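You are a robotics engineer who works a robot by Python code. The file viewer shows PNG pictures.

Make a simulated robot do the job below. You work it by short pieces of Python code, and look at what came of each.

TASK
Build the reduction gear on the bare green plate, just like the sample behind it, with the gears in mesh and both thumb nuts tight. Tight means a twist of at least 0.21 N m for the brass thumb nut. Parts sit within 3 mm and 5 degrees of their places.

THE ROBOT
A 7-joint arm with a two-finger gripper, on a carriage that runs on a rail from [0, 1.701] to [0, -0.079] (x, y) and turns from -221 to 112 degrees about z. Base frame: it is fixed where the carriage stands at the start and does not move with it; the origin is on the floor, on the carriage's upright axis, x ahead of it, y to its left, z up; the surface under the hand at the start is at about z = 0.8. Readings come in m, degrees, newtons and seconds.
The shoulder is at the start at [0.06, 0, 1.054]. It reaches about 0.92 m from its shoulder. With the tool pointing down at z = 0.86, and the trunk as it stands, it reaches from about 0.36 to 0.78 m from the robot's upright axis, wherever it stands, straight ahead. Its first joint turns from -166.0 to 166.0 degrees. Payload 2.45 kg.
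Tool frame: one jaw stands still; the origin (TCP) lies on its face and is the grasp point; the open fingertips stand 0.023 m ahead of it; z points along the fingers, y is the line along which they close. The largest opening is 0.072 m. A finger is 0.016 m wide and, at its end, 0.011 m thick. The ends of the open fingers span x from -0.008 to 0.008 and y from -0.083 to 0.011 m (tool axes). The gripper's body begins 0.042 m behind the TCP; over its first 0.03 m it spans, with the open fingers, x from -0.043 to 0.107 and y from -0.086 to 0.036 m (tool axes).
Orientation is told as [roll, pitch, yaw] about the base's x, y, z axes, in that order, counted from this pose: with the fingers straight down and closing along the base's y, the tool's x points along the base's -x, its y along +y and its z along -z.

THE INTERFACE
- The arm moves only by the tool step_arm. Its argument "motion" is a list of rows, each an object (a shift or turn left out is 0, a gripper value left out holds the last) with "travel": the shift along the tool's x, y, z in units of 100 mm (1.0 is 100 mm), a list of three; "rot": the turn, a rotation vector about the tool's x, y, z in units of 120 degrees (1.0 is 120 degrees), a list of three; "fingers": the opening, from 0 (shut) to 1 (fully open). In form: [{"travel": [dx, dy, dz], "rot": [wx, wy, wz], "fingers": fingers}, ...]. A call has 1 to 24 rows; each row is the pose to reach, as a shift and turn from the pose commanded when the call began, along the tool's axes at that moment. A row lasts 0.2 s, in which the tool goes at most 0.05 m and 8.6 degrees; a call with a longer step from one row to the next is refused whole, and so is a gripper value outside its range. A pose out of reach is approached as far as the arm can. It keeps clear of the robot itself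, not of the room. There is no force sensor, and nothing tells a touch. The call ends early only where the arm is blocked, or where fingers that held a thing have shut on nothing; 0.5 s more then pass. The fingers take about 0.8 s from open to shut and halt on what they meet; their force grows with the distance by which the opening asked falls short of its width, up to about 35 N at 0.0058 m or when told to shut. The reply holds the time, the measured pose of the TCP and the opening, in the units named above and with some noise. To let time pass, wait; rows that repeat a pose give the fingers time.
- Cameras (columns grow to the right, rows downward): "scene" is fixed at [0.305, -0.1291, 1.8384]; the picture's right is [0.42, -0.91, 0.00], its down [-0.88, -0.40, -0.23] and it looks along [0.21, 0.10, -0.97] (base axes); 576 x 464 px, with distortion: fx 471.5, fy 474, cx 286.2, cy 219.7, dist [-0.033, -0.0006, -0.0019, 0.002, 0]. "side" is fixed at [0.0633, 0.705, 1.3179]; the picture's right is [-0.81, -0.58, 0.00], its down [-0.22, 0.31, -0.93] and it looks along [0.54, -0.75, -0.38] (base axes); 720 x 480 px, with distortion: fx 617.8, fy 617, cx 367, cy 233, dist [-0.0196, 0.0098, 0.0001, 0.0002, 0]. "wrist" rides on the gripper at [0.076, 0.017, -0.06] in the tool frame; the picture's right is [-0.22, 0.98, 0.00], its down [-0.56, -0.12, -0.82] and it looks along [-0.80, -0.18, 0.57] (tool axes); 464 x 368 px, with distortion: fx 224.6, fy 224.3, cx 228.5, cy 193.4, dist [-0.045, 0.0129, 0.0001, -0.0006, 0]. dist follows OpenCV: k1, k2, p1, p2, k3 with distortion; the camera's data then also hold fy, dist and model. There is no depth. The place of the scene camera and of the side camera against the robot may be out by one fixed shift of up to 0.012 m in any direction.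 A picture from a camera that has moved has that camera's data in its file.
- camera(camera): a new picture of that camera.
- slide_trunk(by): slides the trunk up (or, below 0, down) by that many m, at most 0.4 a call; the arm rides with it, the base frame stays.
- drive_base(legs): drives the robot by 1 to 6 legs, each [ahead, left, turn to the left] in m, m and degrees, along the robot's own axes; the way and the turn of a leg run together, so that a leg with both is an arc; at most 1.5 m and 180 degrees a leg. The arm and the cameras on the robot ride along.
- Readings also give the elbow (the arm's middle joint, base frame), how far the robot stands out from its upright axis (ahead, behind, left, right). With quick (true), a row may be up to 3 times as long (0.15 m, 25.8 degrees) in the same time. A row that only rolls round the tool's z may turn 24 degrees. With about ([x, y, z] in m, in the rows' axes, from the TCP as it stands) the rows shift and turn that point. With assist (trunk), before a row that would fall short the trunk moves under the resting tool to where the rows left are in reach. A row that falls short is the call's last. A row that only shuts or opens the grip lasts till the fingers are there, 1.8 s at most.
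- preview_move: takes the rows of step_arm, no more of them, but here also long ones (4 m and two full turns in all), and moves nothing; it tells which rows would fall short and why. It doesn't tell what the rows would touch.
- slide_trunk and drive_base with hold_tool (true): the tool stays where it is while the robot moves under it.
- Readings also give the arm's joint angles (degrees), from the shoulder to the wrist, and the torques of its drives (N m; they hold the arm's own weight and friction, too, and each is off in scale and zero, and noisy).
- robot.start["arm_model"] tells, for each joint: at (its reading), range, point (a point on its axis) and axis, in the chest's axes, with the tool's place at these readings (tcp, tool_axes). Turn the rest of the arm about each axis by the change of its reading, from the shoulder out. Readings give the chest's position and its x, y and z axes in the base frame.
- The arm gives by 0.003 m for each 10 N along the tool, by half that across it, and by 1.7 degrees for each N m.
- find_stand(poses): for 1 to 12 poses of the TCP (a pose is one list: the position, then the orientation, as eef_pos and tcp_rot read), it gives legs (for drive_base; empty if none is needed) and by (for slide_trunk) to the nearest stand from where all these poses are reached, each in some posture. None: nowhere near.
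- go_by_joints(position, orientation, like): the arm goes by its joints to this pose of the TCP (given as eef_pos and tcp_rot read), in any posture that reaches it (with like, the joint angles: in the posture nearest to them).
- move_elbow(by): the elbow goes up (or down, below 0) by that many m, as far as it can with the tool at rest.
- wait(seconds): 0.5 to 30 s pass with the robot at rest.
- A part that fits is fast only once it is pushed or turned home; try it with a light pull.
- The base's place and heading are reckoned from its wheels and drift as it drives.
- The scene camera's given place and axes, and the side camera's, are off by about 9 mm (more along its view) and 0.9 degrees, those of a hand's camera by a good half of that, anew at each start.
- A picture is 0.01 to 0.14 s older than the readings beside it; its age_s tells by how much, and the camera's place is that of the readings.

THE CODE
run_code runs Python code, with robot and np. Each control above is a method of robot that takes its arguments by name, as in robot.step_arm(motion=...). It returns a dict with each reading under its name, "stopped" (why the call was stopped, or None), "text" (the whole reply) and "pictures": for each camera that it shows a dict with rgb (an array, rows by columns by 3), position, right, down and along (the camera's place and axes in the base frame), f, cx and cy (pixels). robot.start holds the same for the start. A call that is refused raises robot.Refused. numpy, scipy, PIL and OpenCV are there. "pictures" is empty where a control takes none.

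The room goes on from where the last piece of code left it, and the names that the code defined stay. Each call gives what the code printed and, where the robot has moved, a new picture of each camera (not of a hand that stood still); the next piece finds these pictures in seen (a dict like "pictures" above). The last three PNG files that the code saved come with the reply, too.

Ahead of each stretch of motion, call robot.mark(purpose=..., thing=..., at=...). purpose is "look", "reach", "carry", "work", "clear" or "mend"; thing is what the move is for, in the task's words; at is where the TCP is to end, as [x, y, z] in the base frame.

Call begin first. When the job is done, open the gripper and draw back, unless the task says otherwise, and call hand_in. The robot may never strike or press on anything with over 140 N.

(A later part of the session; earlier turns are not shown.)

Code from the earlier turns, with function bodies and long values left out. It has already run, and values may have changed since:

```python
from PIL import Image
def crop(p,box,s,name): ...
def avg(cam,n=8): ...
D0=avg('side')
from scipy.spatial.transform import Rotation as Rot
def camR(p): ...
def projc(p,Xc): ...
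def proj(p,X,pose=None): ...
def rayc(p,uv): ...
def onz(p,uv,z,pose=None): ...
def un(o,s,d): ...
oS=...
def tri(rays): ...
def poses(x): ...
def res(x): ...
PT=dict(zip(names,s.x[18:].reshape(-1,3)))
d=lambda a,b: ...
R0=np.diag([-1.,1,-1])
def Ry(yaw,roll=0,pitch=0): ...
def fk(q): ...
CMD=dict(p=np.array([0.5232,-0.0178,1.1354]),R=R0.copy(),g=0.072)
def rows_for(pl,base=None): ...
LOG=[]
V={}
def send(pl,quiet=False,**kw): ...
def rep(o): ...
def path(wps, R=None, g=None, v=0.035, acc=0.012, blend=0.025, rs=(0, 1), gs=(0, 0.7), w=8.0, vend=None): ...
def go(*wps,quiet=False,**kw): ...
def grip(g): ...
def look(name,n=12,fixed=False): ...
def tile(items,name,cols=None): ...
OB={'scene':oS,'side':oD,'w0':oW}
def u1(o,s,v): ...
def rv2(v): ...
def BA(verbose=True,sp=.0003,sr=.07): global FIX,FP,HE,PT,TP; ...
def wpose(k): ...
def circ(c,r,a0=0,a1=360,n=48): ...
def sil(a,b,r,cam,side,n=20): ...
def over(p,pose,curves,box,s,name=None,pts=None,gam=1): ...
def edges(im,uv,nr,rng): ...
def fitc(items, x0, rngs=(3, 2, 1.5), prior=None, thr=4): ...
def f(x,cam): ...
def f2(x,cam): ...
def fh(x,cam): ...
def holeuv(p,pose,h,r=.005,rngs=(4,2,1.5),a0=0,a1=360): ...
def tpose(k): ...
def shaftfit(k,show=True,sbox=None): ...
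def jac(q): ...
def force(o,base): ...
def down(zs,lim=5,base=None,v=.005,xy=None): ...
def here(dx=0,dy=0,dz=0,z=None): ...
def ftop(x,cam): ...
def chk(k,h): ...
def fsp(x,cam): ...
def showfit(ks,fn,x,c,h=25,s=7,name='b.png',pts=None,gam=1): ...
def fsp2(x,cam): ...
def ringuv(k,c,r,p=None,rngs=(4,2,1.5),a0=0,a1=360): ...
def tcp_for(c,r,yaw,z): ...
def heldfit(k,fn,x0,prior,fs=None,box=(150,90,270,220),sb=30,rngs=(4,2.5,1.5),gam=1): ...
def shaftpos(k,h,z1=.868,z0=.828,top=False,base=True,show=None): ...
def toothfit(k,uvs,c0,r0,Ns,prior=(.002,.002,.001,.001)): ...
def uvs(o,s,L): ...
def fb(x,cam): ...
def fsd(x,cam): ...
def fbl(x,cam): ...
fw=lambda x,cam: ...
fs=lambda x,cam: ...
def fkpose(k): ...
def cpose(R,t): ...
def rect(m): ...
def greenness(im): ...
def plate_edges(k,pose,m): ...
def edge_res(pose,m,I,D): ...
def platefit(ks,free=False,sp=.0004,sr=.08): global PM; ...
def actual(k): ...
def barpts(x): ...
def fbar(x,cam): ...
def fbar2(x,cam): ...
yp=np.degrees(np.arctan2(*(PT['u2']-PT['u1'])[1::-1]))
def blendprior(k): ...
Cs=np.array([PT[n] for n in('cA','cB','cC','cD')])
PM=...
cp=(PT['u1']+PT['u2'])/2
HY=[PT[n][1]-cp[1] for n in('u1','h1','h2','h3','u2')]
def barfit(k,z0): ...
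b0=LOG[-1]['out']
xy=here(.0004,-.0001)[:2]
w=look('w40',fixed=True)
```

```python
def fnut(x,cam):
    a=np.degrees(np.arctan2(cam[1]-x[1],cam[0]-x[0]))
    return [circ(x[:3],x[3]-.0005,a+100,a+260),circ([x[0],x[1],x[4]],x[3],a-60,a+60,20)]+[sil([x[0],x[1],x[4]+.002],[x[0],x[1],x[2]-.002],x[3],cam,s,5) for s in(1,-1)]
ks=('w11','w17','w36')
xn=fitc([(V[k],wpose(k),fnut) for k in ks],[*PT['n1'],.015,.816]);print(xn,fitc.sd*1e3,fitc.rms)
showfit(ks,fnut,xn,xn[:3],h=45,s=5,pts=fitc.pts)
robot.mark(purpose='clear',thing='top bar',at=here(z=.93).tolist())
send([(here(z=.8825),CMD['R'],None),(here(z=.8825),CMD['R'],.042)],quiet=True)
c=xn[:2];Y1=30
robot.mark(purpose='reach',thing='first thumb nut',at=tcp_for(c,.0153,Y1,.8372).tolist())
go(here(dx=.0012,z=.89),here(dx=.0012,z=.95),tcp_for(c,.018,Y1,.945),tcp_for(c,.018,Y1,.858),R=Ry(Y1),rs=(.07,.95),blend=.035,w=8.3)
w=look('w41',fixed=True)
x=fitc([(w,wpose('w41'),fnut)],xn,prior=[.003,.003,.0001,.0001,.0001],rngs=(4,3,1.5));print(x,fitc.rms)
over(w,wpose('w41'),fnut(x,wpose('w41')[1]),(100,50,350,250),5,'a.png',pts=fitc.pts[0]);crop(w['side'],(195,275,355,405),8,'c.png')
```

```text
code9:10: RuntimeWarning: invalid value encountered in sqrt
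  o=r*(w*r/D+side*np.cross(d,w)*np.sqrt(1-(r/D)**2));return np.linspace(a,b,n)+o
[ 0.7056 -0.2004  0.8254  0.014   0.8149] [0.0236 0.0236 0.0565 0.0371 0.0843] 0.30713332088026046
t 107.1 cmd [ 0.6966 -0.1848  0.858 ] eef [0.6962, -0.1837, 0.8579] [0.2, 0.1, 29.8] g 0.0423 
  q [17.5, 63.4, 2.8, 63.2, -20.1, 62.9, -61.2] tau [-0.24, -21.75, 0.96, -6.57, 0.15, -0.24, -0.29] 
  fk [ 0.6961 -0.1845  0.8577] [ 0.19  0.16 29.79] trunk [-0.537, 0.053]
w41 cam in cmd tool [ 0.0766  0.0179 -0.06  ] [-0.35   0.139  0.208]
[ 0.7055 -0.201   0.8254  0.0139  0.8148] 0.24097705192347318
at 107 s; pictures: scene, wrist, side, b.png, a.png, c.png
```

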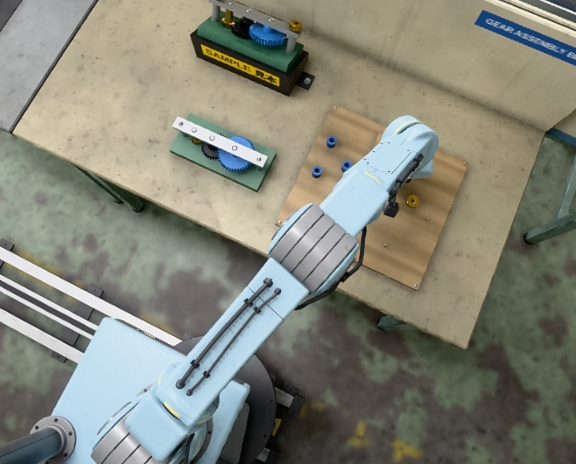

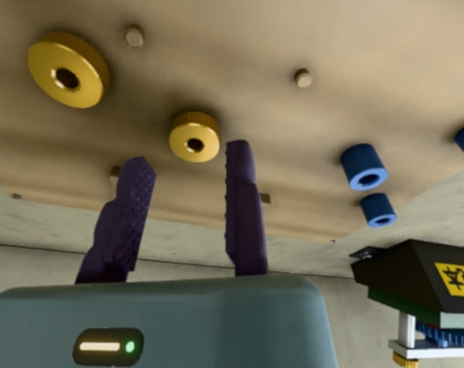

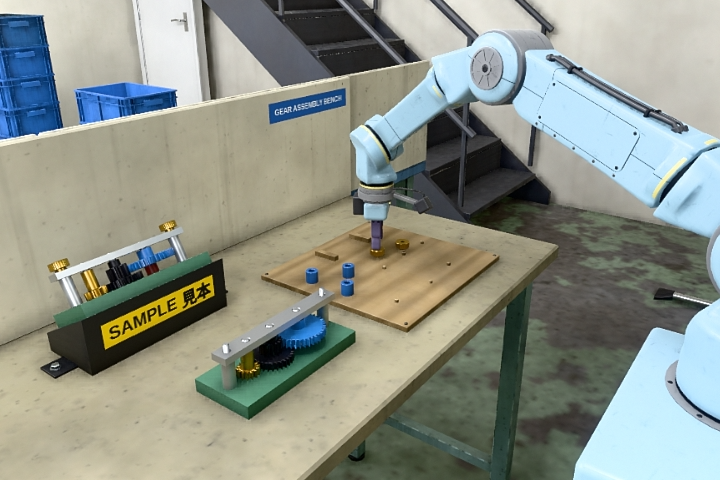

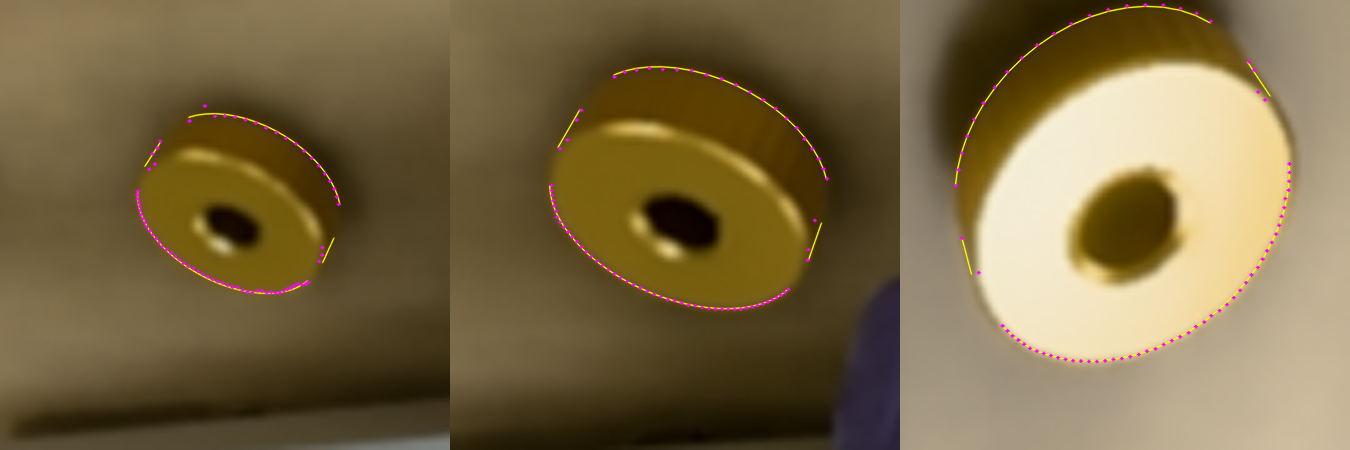

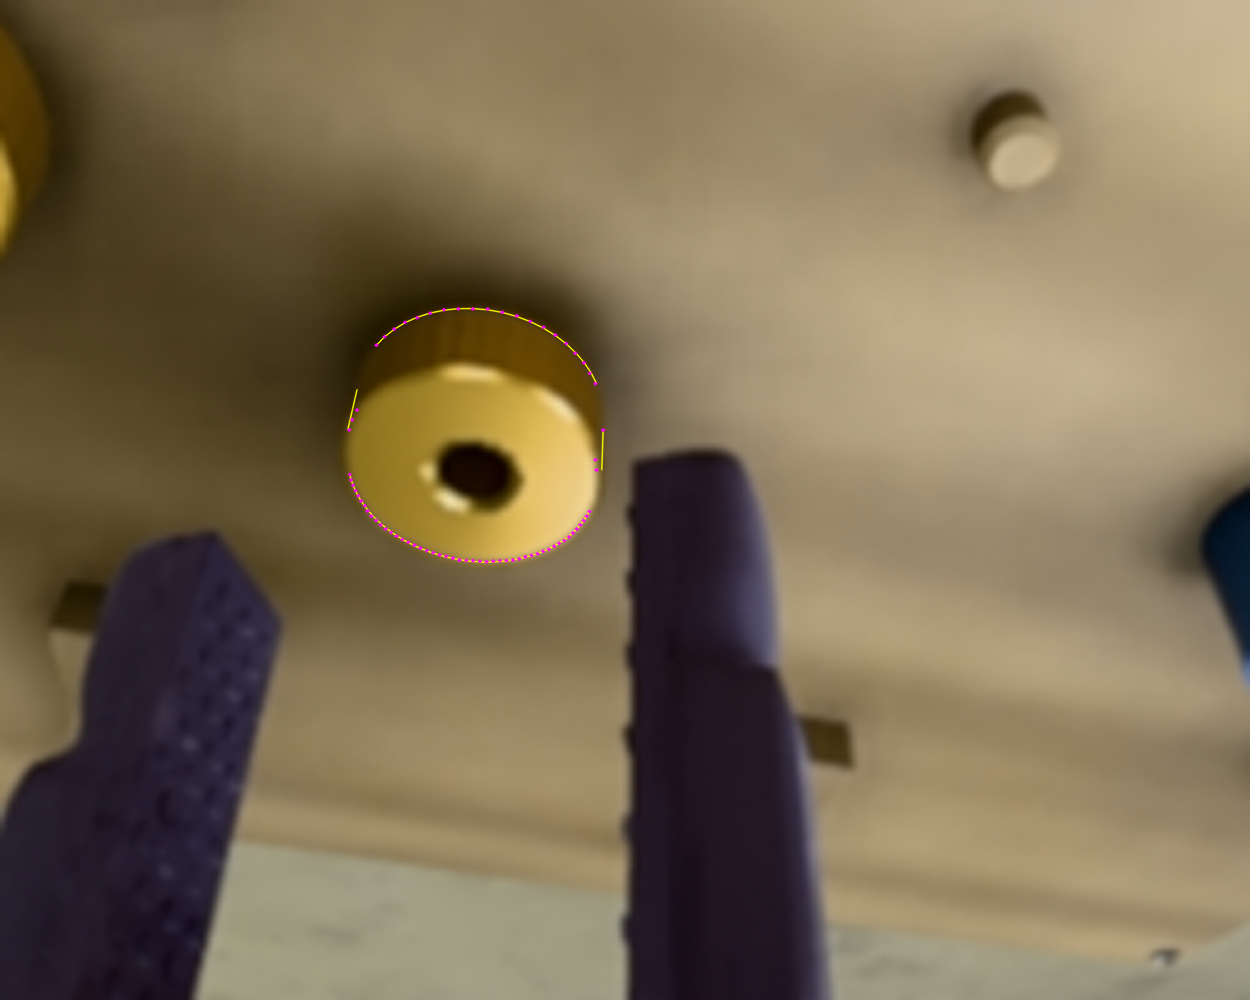

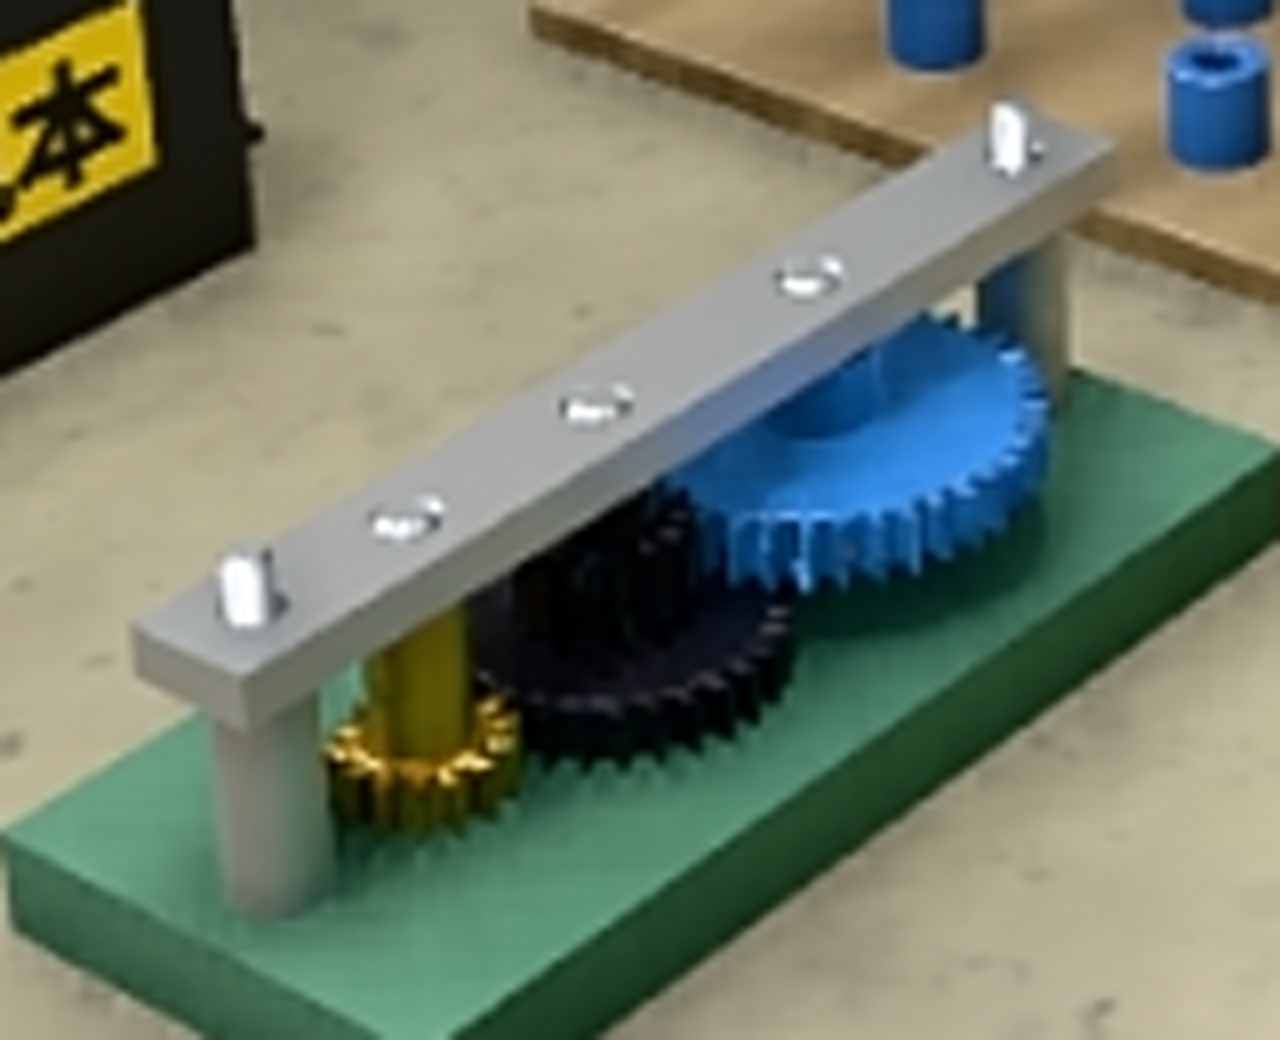

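```python
c=np.array([.7056,-.2008])
go(tcp_for(c,.0162,Y1,.848),tcp_for(c,.0144,Y1,.8374),v=.01,g=.036,gs=(0,1))
o=grip(0);w=look('g9');assert .025<o['gripper_width']<.030
RN=.0138;YA=170;T=tcp_for(PT['u1'],RN,YA,0)[:2]
pl=path([here(z=.94),[*T,.945],[*T,.918]],R=Ry(YA),rs=(.05,.93),blend=.04,w=8.3);print(len(pl))
pv=robot.preview_move(motion=rows_for(pl[:24]))['text'];print(pv);assert 'every row' in pv
robot.mark(purpose='carry',thing='first thumb nut',at=[*T,0.908])
send(pl);w=look('w42',fixed=True);platefit(['w42'])
fw=lambda x,cam:[circ(x[:3],.0135,-90,30),circ([x[0],x[1],x[2]-.0105],.014,125,220,20)]
fs=lambda x,cam:[sil([x[0],x[1],x[2]-.009],[x[0],x[1],x[2]-.002],.014,cam,s,5) for s in(1,-1)]
xh=heldfit('w42',fw,[0,-RN,-.012],[.003,.003,.0004],None,box=(130,90,270,210))
over(w,wpose('w42'),[circ(PT['t1'],.003),circ([*PT['h1'][:2],.874],.0062),circ([*PT['h2'][:2],.874],.0062),circ([*PT['u1'][:2],.874],.0052)],(0,0,464,280),3,'b.png');
```

```text
t 108.0 cmd [ 0.6984 -0.1883  0.8374] eef [0.6989, -0.1882, 0.8381] [0.2, 0.1, 29.8] g 0.0365 
  q [17.8, 65.8, 2.9, 61.4, -19.9, 62.0, -61.2] tau [-0.07, -21.38, 0.83, -6.52, -0.01, -0.09, -0.29] 
  fk [ 0.6997 -0.1887  0.8387] [ 0.15 -0.01 29.78] trunk [-0.537, 0.053]
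t 108.7 cmd [ 0.6984 -0.1883  0.8374] eef [0.6985, -0.1882, 0.8375] [0.2, 0.1, 29.8] g 0.0268 
  q [17.8, 65.8, 2.9, 61.6, -19.9, 61.9, -61.2] tau [-0.77, -21.62, 1.09, -6.59, 0.06, -0.15, -0.29] 
  fk [ 0.6988 -0.1885  0.8377] [ 0.22  0.08 29.84] trunk [-0.537, 0.053]
g9 cam in cmd tool [ 0.0759  0.0154 -0.0606] [-0.188  0.137  0.207]
22
every row is in reach
t 113.6 cmd [0.6073 0.2572 0.918 ] eef [0.6073, 0.2562, 0.9158] [-0.1, 0.0, 169.9] g 0.0268 
  q [-7.3, 54.3, 31.6, 81.1, -48.8, 63.0, -139.7] tau [-0.15, -19.79, 4.29, -5.65, 0.31, -0.25, -0.3] 
  fk [0.6075 0.2564 0.9167] [  0.08  -0.19 169.89] trunk [-0.537, 0.053]
w42 cam in cmd tool [ 0.0769  0.017  -0.0579] [-0.009  0.015  0.091]
w42 [ 1  0  0 29] rms 0.59 vs fk [ 0.    0.   -0.01] [-0.02  0.03  0.01] vs cmd [-0.04  0.2  -0.12] [ 0.17 -0.84 -1.27]
held [  0.9687 -13.8335 -12.8564] [0.16 0.1  0.14] 0.21
at 114 s; pictures: scene, wrist, side, a.png, b.png
```

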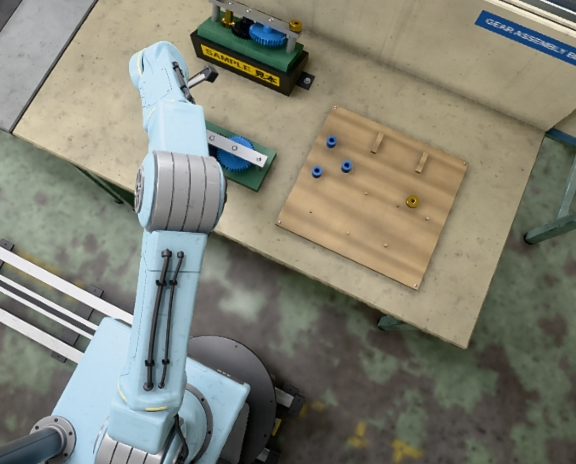

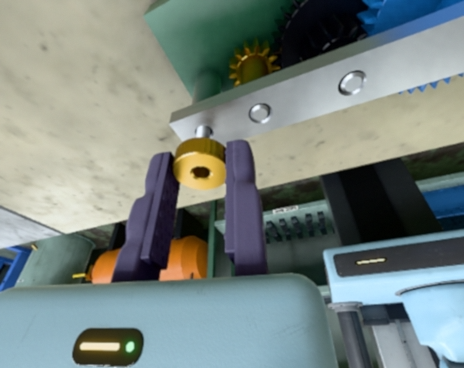

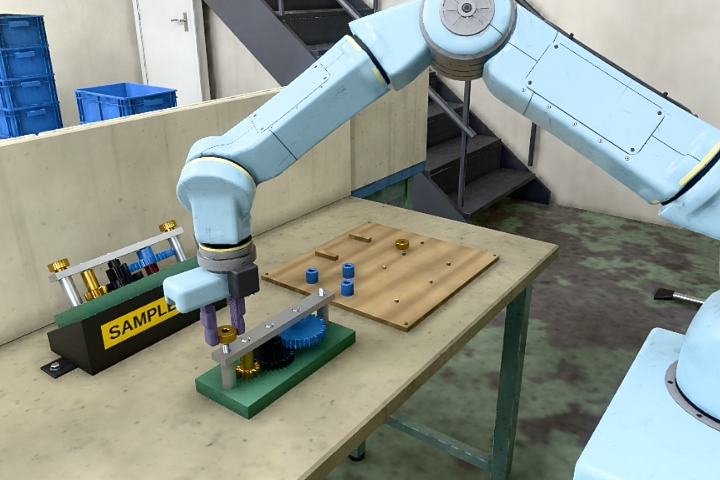

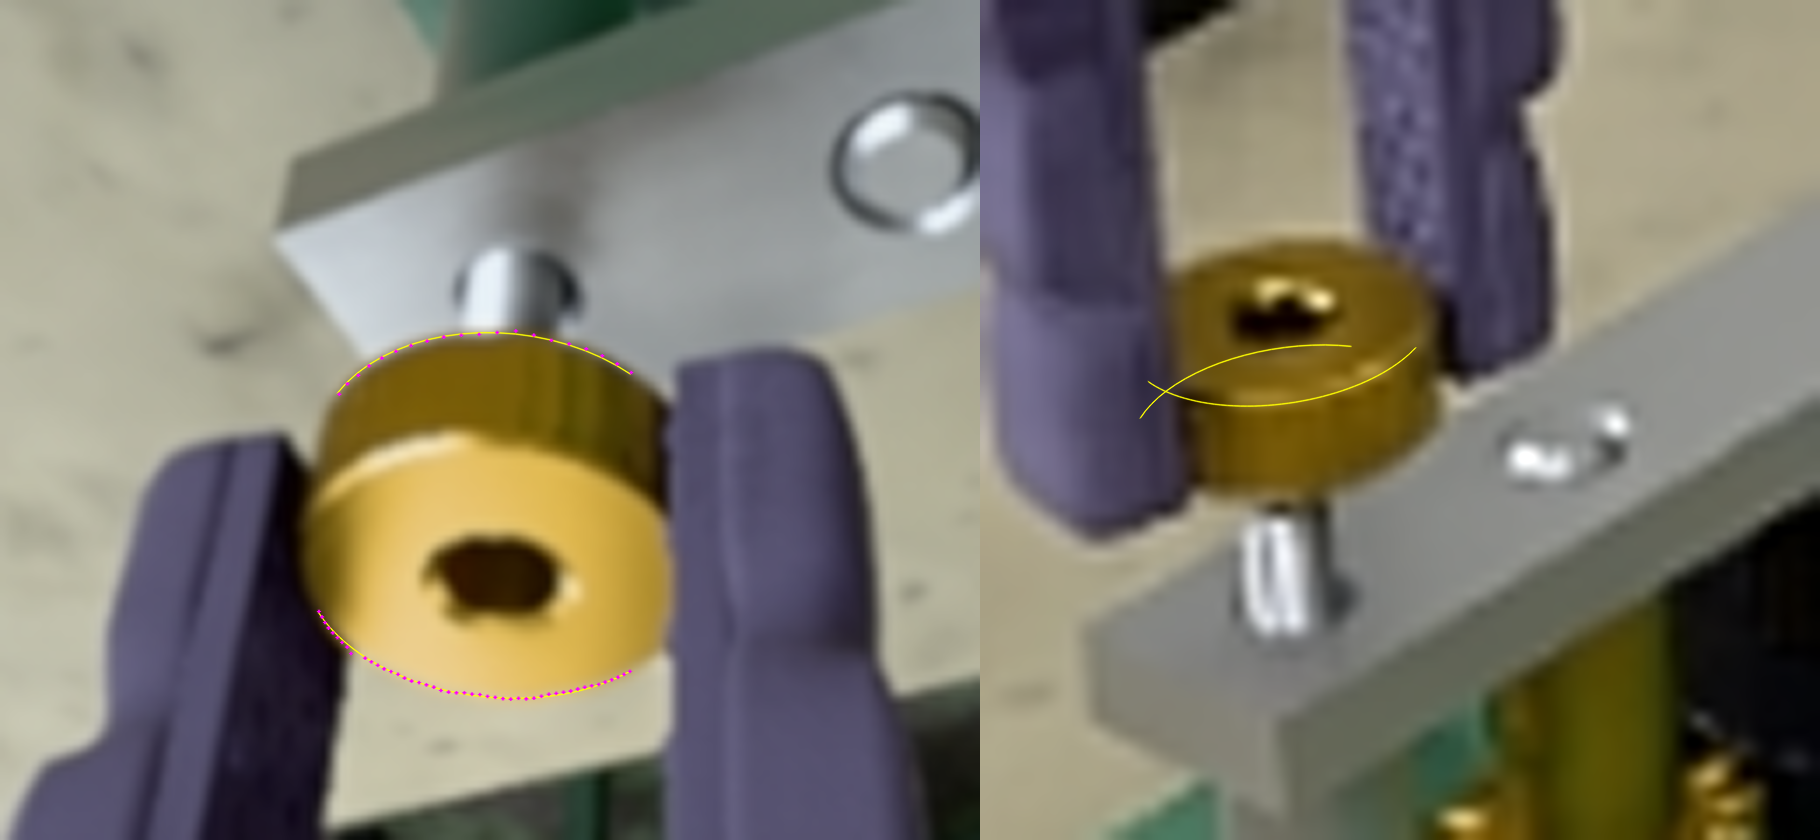

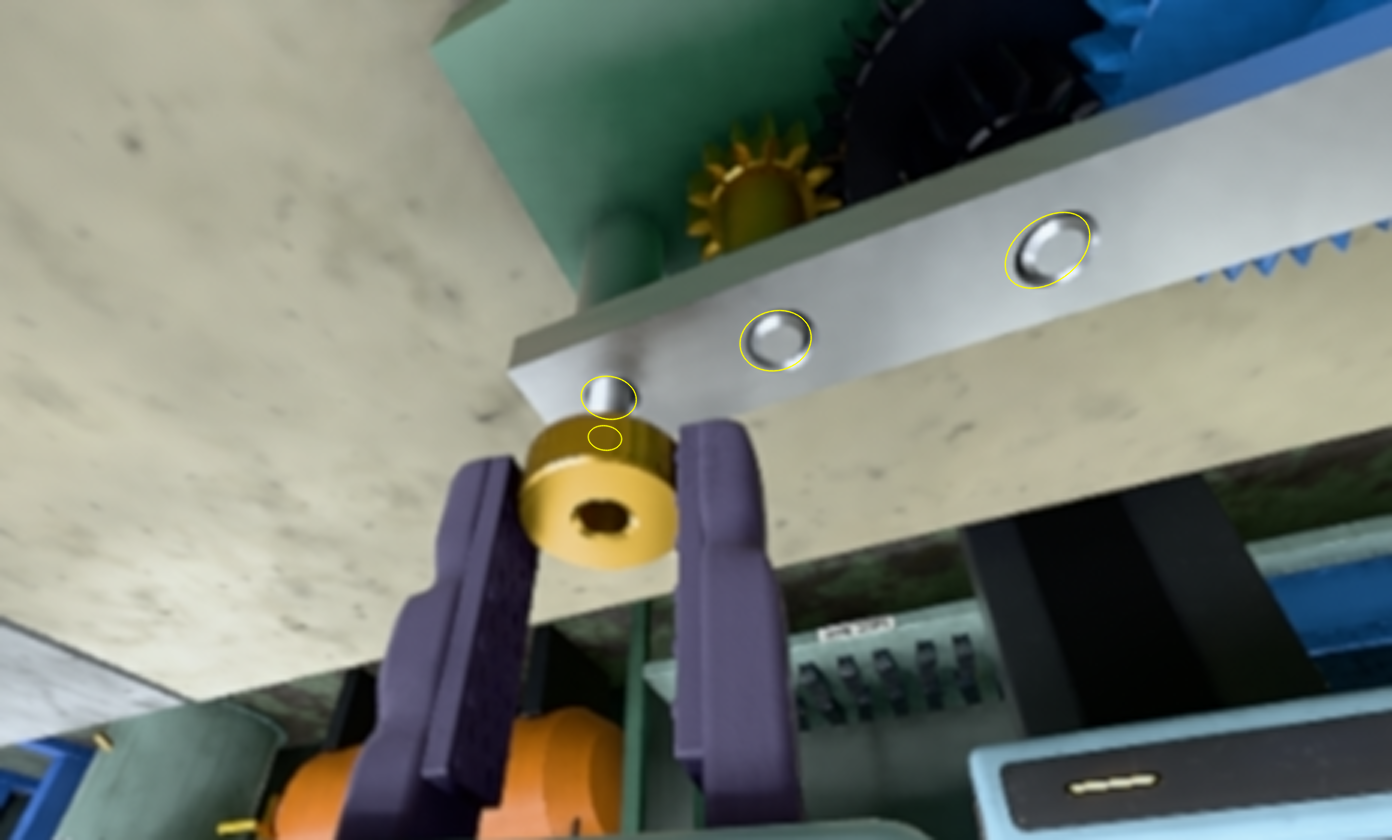

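```python
def nutfit(k,c0,show=True,arcs=None,side=True):
    R,t=tpose(k);yaw=np.degrees(np.arctan2(-R[0,1],R[1,1]))
    fw=lambda x,cam:[circ(x[:3],.0135,yaw-90,yaw+30,30),circ([x[0],x[1],x[2]-.0103],.014,yaw+125,yaw+220,20)]
    fs=lambda x,cam:[circ(x[:3],.0135,-110,0,14),circ([x[0],x[1],x[2]-.0103],.014,110,215,14)]
    its=[(V[k],wpose(k),fw)]+([(V[k]['side'],FIX['side'],fs)] if side else [])
    x=fitc(its,c0,rngs=(3,2,1.5),thr=2,prior=[.003,.003,.003])
    print('nut',x,'in hand',((R@R0.T).T@(x-t)*1e3).round(2),round(fitc.rms,2))
    if show:
        u=proj(D0,x,FIX['side'])[0].astype(int)
        Image.fromarray(np.hstack([over(V[k],wpose(k),fw(x,0),(130,90,270,210),7,pts=fitc.pts[0]),over(V[k]['side'],FIX['side'],fs(x,0),(u[0]-30,u[1]-25,u[0]+30,u[1]+35),14,pts=fitc.pts[1] if side else None)])).save('a.png')
    return x
x=nutfit('w42',[*PT['u1'][:2],.905]);print((x-PT['t1'])*1e3)
```

```text
nut [0.6094 0.2698 0.9043] in hand [  0.42 -13.53 -12.37] 0.29
[-0.3165 -1.0308 19.5072]
at 114 s; pictures: a.png
```

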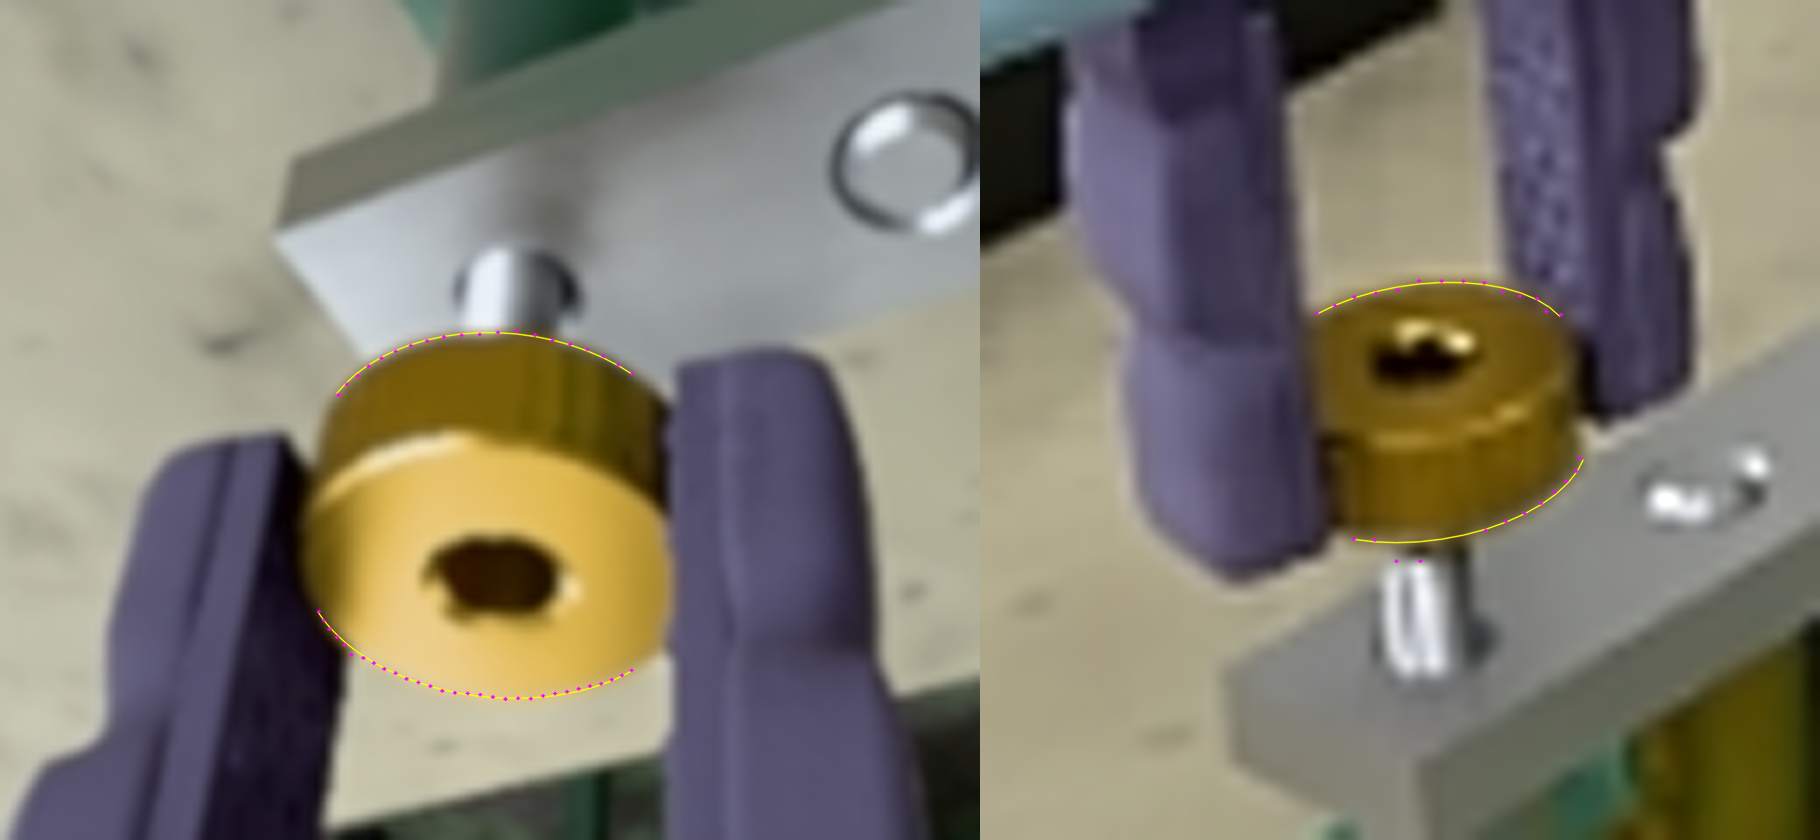

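```python
OFF=np.array([.0003,-.0136,0])
def npose(c,yaw,z,off=None):
    off=OFF if off is None else off
    return np.r_[c[:2],z]-(Ry(yaw)@R0.T)@off
S1=PT['u1'][:2].copy()
b0=LOG[-1]['out'];xy=npose(S1,YA,0)[:2]+[0,.0004]
o=go([*xy,.9145],[*xy,.909],v=.004,quiet=True);print(force(o,b0),fk(o['joint angles'])[0]+[0,0,1.054],xy)
if force(o,b0)[2]<2.5: down([.9065,.904,.9015],base=b0,lim=2.5,v=.004)
w=look('w43',fixed=True);platefit(['w43'])
x=nutfit('w43',[*S1,tpose('w43')[1][2]-.0124]);print((x-PT['t1'])*1e3)
```

```text
[1.7513 0.9172 0.1591] [0.6074 0.2576 0.9097] [0.6076 0.2578]
z 0.9065 eef [0.6076, 0.2569, 0.9071] [0.0, -0.1, 169.8] fk [0.6078 0.2581 0.9079] g 0.0268 F on tool [1.4 0.9 0.1]
z 0.904 eef [0.6076, 0.2569, 0.907] [-0.1, 0.0, 169.8] fk [0.6082 0.2582 0.9073] g 0.0268 F on tool [0.6 0.3 4.3]
w43 cam in cmd tool [ 0.0772  0.0175 -0.0612] [-0.032 -0.02   0.182]
w43 [ 0  0  0 29] rms 0.1 vs fk [-0.03  0.01 -0.01] [ 0.   -1.35 -0.18] vs cmd [ 0.04  0.11 -0.13] [ 0.58 -0.99  3.1 ]
nut [0.61   0.2703 0.8942] in hand [  0.54 -13.63 -12.86] 0.36
[ 0.3444 -0.4933  9.4184]
at 115 s; pictures: scene, wrist, side, a.png
```

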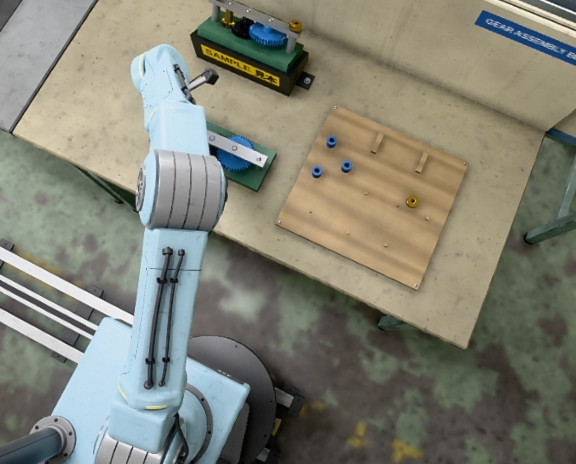

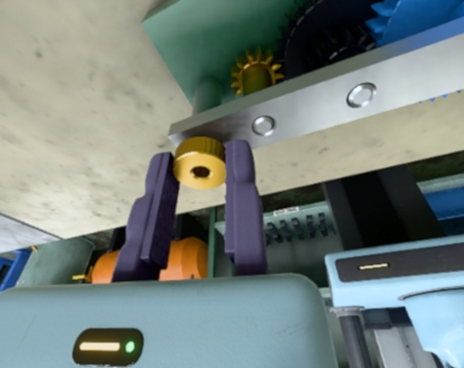

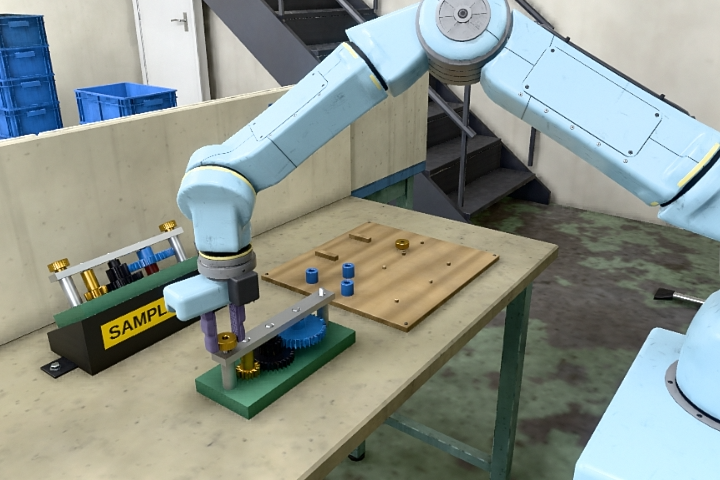

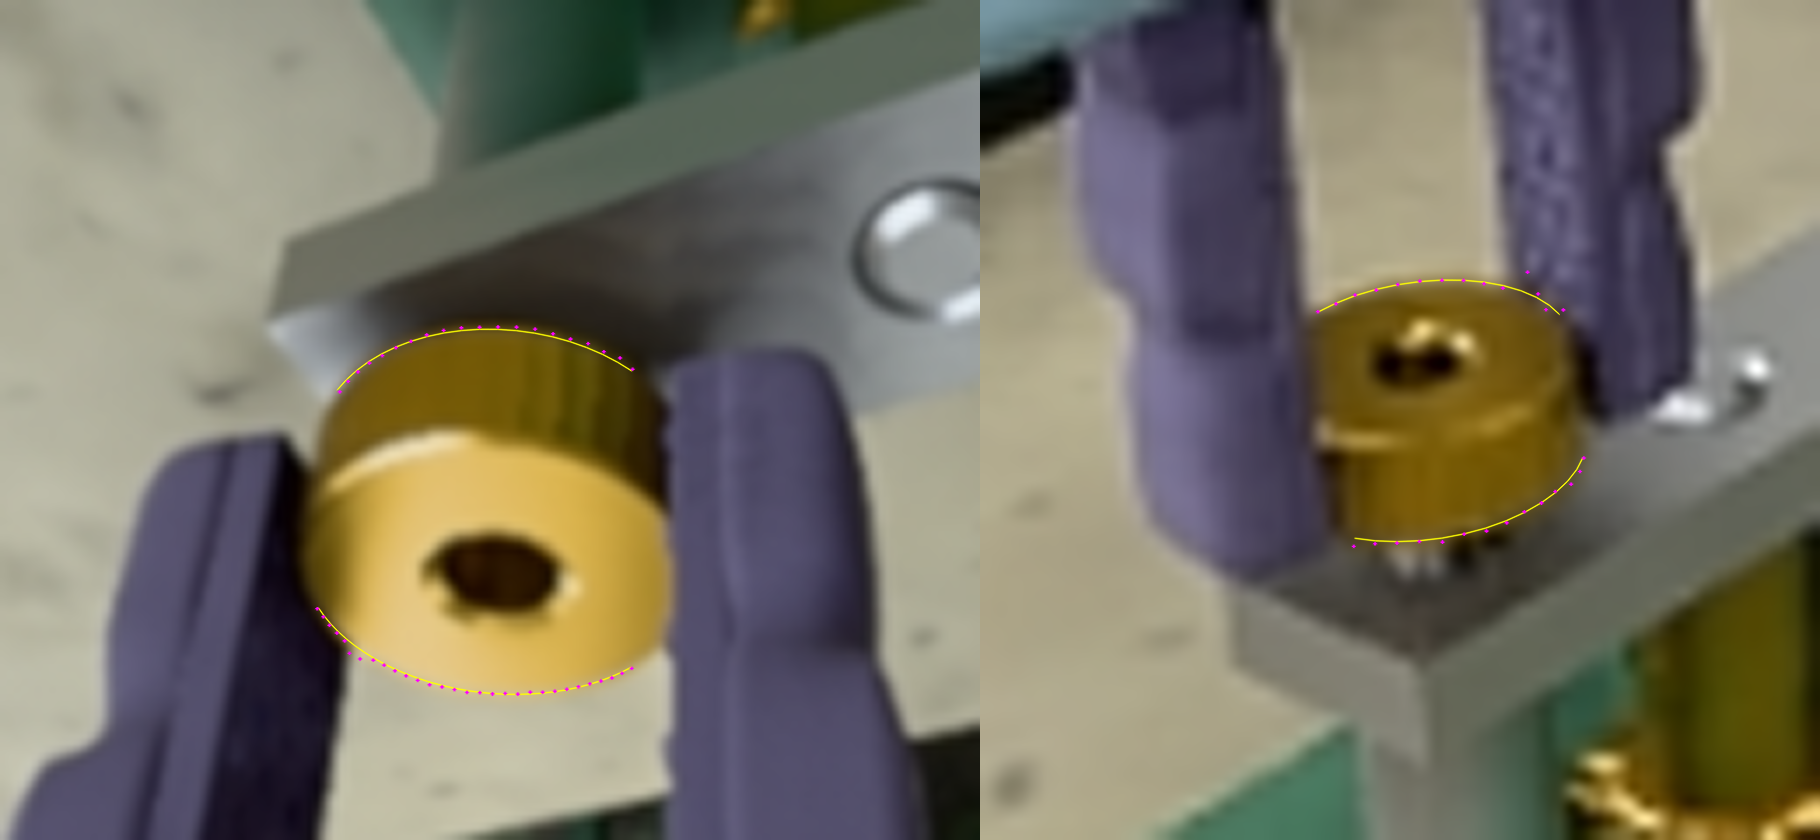

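```python
def yawof(R): return np.degrees(np.arctan2(-R[0,1],R[1,1]))
def roll(deg,shift=(0,0,0),g=None,step=23.5,off=None,quiet=False,sh=(0,1),preview=False):
    # clockwise (seen from above) about the nut's axis; shift (base frame) of that axis point meanwhile
    ab=R0@(OFF if off is None else off);n=int(np.ceil(abs(deg)/step));rows=[];R=CMD['R']
    for i in range(1,n+1):
        u=i/n;us=float(np.clip((u-sh[0])/(sh[1]-sh[0]),0,1));row=dict(rot=[0,0,deg*u/120])
        if np.any(shift): row['travel']=(R.T@np.array(shift,float)*us/.1).tolist()
        if g is not None: row['fingers']=g/.072
        rows.append(row)
    if preview: return robot.preview_move(motion=rows,about=ab.tolist())['text']
    o=robot.step_arm(motion=rows,about=ab.tolist())
    R2=R@rv2([0,0,np.radians(deg)]);CMD['p']=CMD['p']+R@ab+np.array(shift,float)-R2@ab;CMD['R']=R2
    if g is not None: CMD['g']=g
    LOG.append(dict(cmd=dict(CMD),out={k:v for k,v in o.items() if k!='pictures'}))
    if o['stopped']: print('STOPPED',o['text'])
    if not quiet: print('cmd yaw',round(yawof(R2),2));rep(o)
    return o
print(roll(300,preview=True),'|',roll(370,preview=True))
robot.mark(purpose='work',thing='first thumb nut',at=npose(S1,YA-300,.906).tolist())
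try:
    o=roll(300);print(o['text'])
except robot.Refused as e: print('refused',e)
w=look('w44',fixed=True);platefit(['w44'])
x=nutfit('w44',[*S1,tpose('w44')[1][2]-.0126],side=False);print((x-PT['t1'])*1e3)
```

```text
every row is in reach | every row is in reach
refused row 1 steps farther than a row can; nothing moved
w44 cam in cmd tool [ 0.0772  0.0175 -0.0612] [-0.032 -0.02   0.182]
w44 [ 0  0  0 29] rms 0.11 vs fk [-0.03  0.01 -0.01] [ 0.   -1.35 -0.18] vs cmd [ 0.04  0.11 -0.13] [ 0.58 -0.99  3.1 ]
nut [0.6106 0.2699 0.8948] in hand [ -0.09 -13.33 -12.28] 0.32
[ 0.9081 -0.901   9.9993]
at 115 s; pictures: scene, wrist, side, a.png
```

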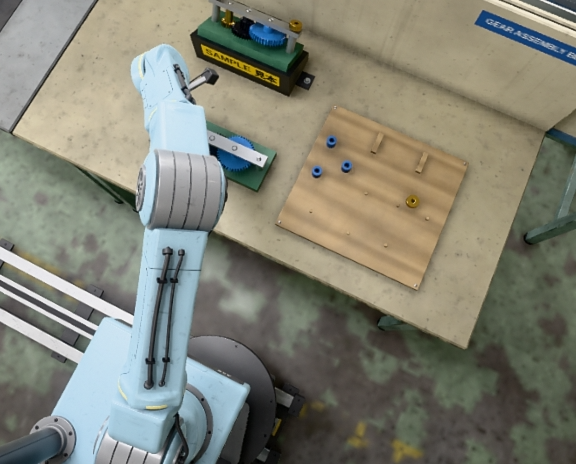

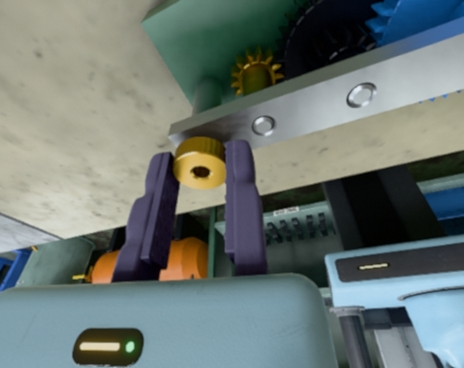

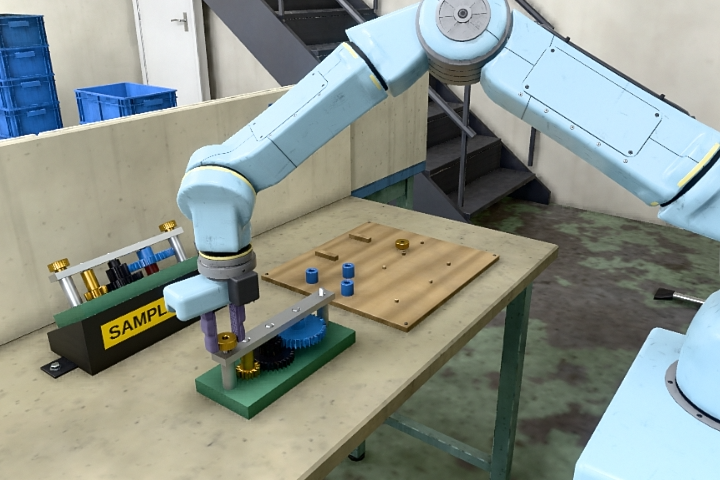

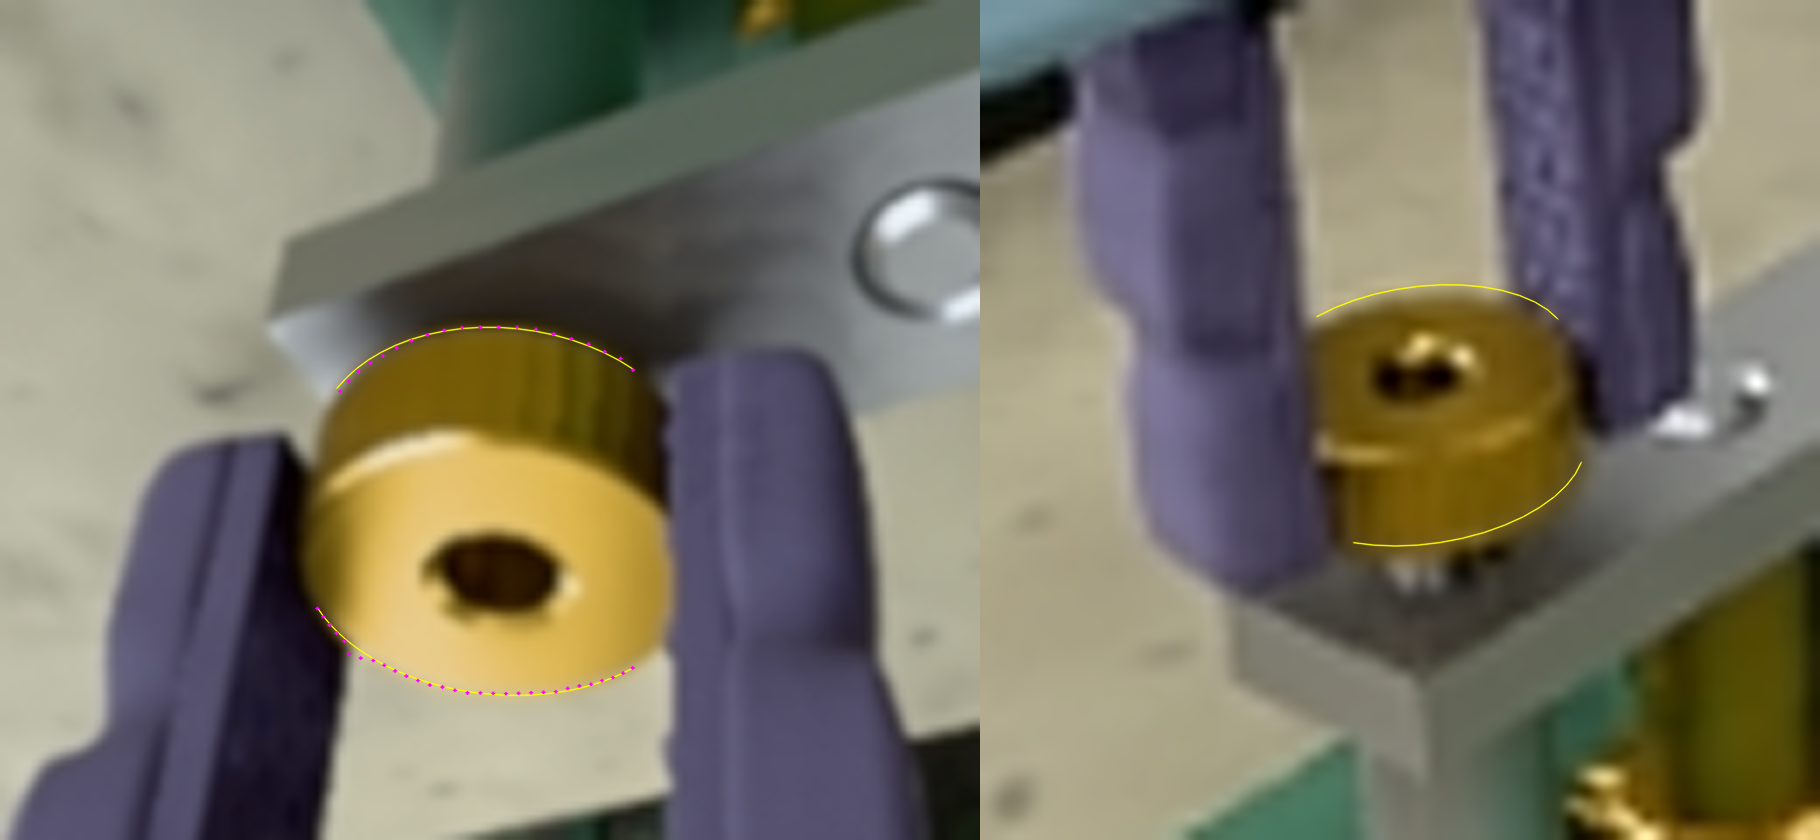

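```python
def turn(c,deg,z,step=8.5,quiet=False):
    y0=yawof(CMD['R']);n=int(np.ceil(abs(deg)/step));z0=CMD['p'][2];d0=CMD['p']-npose(c,y0,z0)
    pl=[(npose(c,y0-deg*i/n,z0+(z-z0)*i/n)+d0*max(0,1-i/min(n,3)),Ry(y0-deg*i/n),None) for i in range(1,n+1)]
    o=send(pl,quiet=True);p,R=fk(o['joint angles'])
    print('yaw cmd %.1f fk %.1f | z cmd %.4f fk %.4f eef %.4f | dxy'%(yawof(CMD['R']),yawof(R),z,p[2]+1.054,o['eef_pos'][2]),((p-CMD['p'])[:2]*1e3).round(1),'g',o['gripper_width'],'q',o['joint angles'],'tau',o['joint torques'])
    return o
o=turn(S1,180,.904)
w=look('w45',fixed=True);platefit(['w45']);x=nutfit('w45',[*S1,tpose('w45')[1][2]-.0126]);print((x-PT['t1'])*1e3)
if not o['stopped'] and abs(o['joint torques'][6]+.3)<.15:
    o=turn(S1,180,.9035)
    w=look('w46',fixed=True);platefit(['w46']);x=nutfit('w46',[*S1,tpose('w46')[1][2]-.0126]);print((x-PT['t1'])*1e3)
```

```text
yaw cmd -10.0 fk -9.7 | z cmd 0.9040 fk 0.9066 eef 0.9059 | dxy [-0.   0.3] g 0.0268 q [-32.3, 53.4, -9.0, 76.9, -6.5, 58.8, 15.0] tau [-0.35, -17.79, -0.56, -4.71, 0.0, 0.27, -0.23]
w45 cam in cmd tool [ 0.0751  0.017  -0.0611] [-0.064 -0.072 -0.101]
w45 [2 5 0 4] rms 1.11 vs fk [ 0.01  0.   -0.02] [-0.16 -1.98 -0.37] vs cmd [-0.05 -0.14  0.23] [-0.17 -1.72  2.23]
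nut [0.6095 0.2694 0.8936] in hand [  0.18 -13.28 -12.61] 0.31
[-0.1665 -1.3829  8.806 ]
yaw cmd 170.0 fk 169.9 | z cmd 0.9035 fk 0.9047 eef 0.9054 | dxy [ 0.2 -0.3] g 0.0268 q [-54.3, 65.0, -56.7, 81.4, 35.7, 76.2, 156.8] tau [0.54, -17.22, -3.78, -3.07, -0.05, 0.28, -0.3]
w46 cam in cmd tool [ 0.0773  0.0178 -0.0613] [0.115 0.162 0.042]
w46 [ 1  0  0 29] rms 0.08 vs fk [0.01 0.   0.  ] [-0.06  0.23  0.1 ] vs cmd [ 0.12 -0.04 -0.13] [ 0.18 -0.09  1.26]
nut [0.6104 0.2704 0.8927] in hand [ -0.24 -13.29 -12.13] 0.27
[ 0.684  -0.4454  7.8334]
at 125 s; pictures: scene, wrist, side, a.png
```

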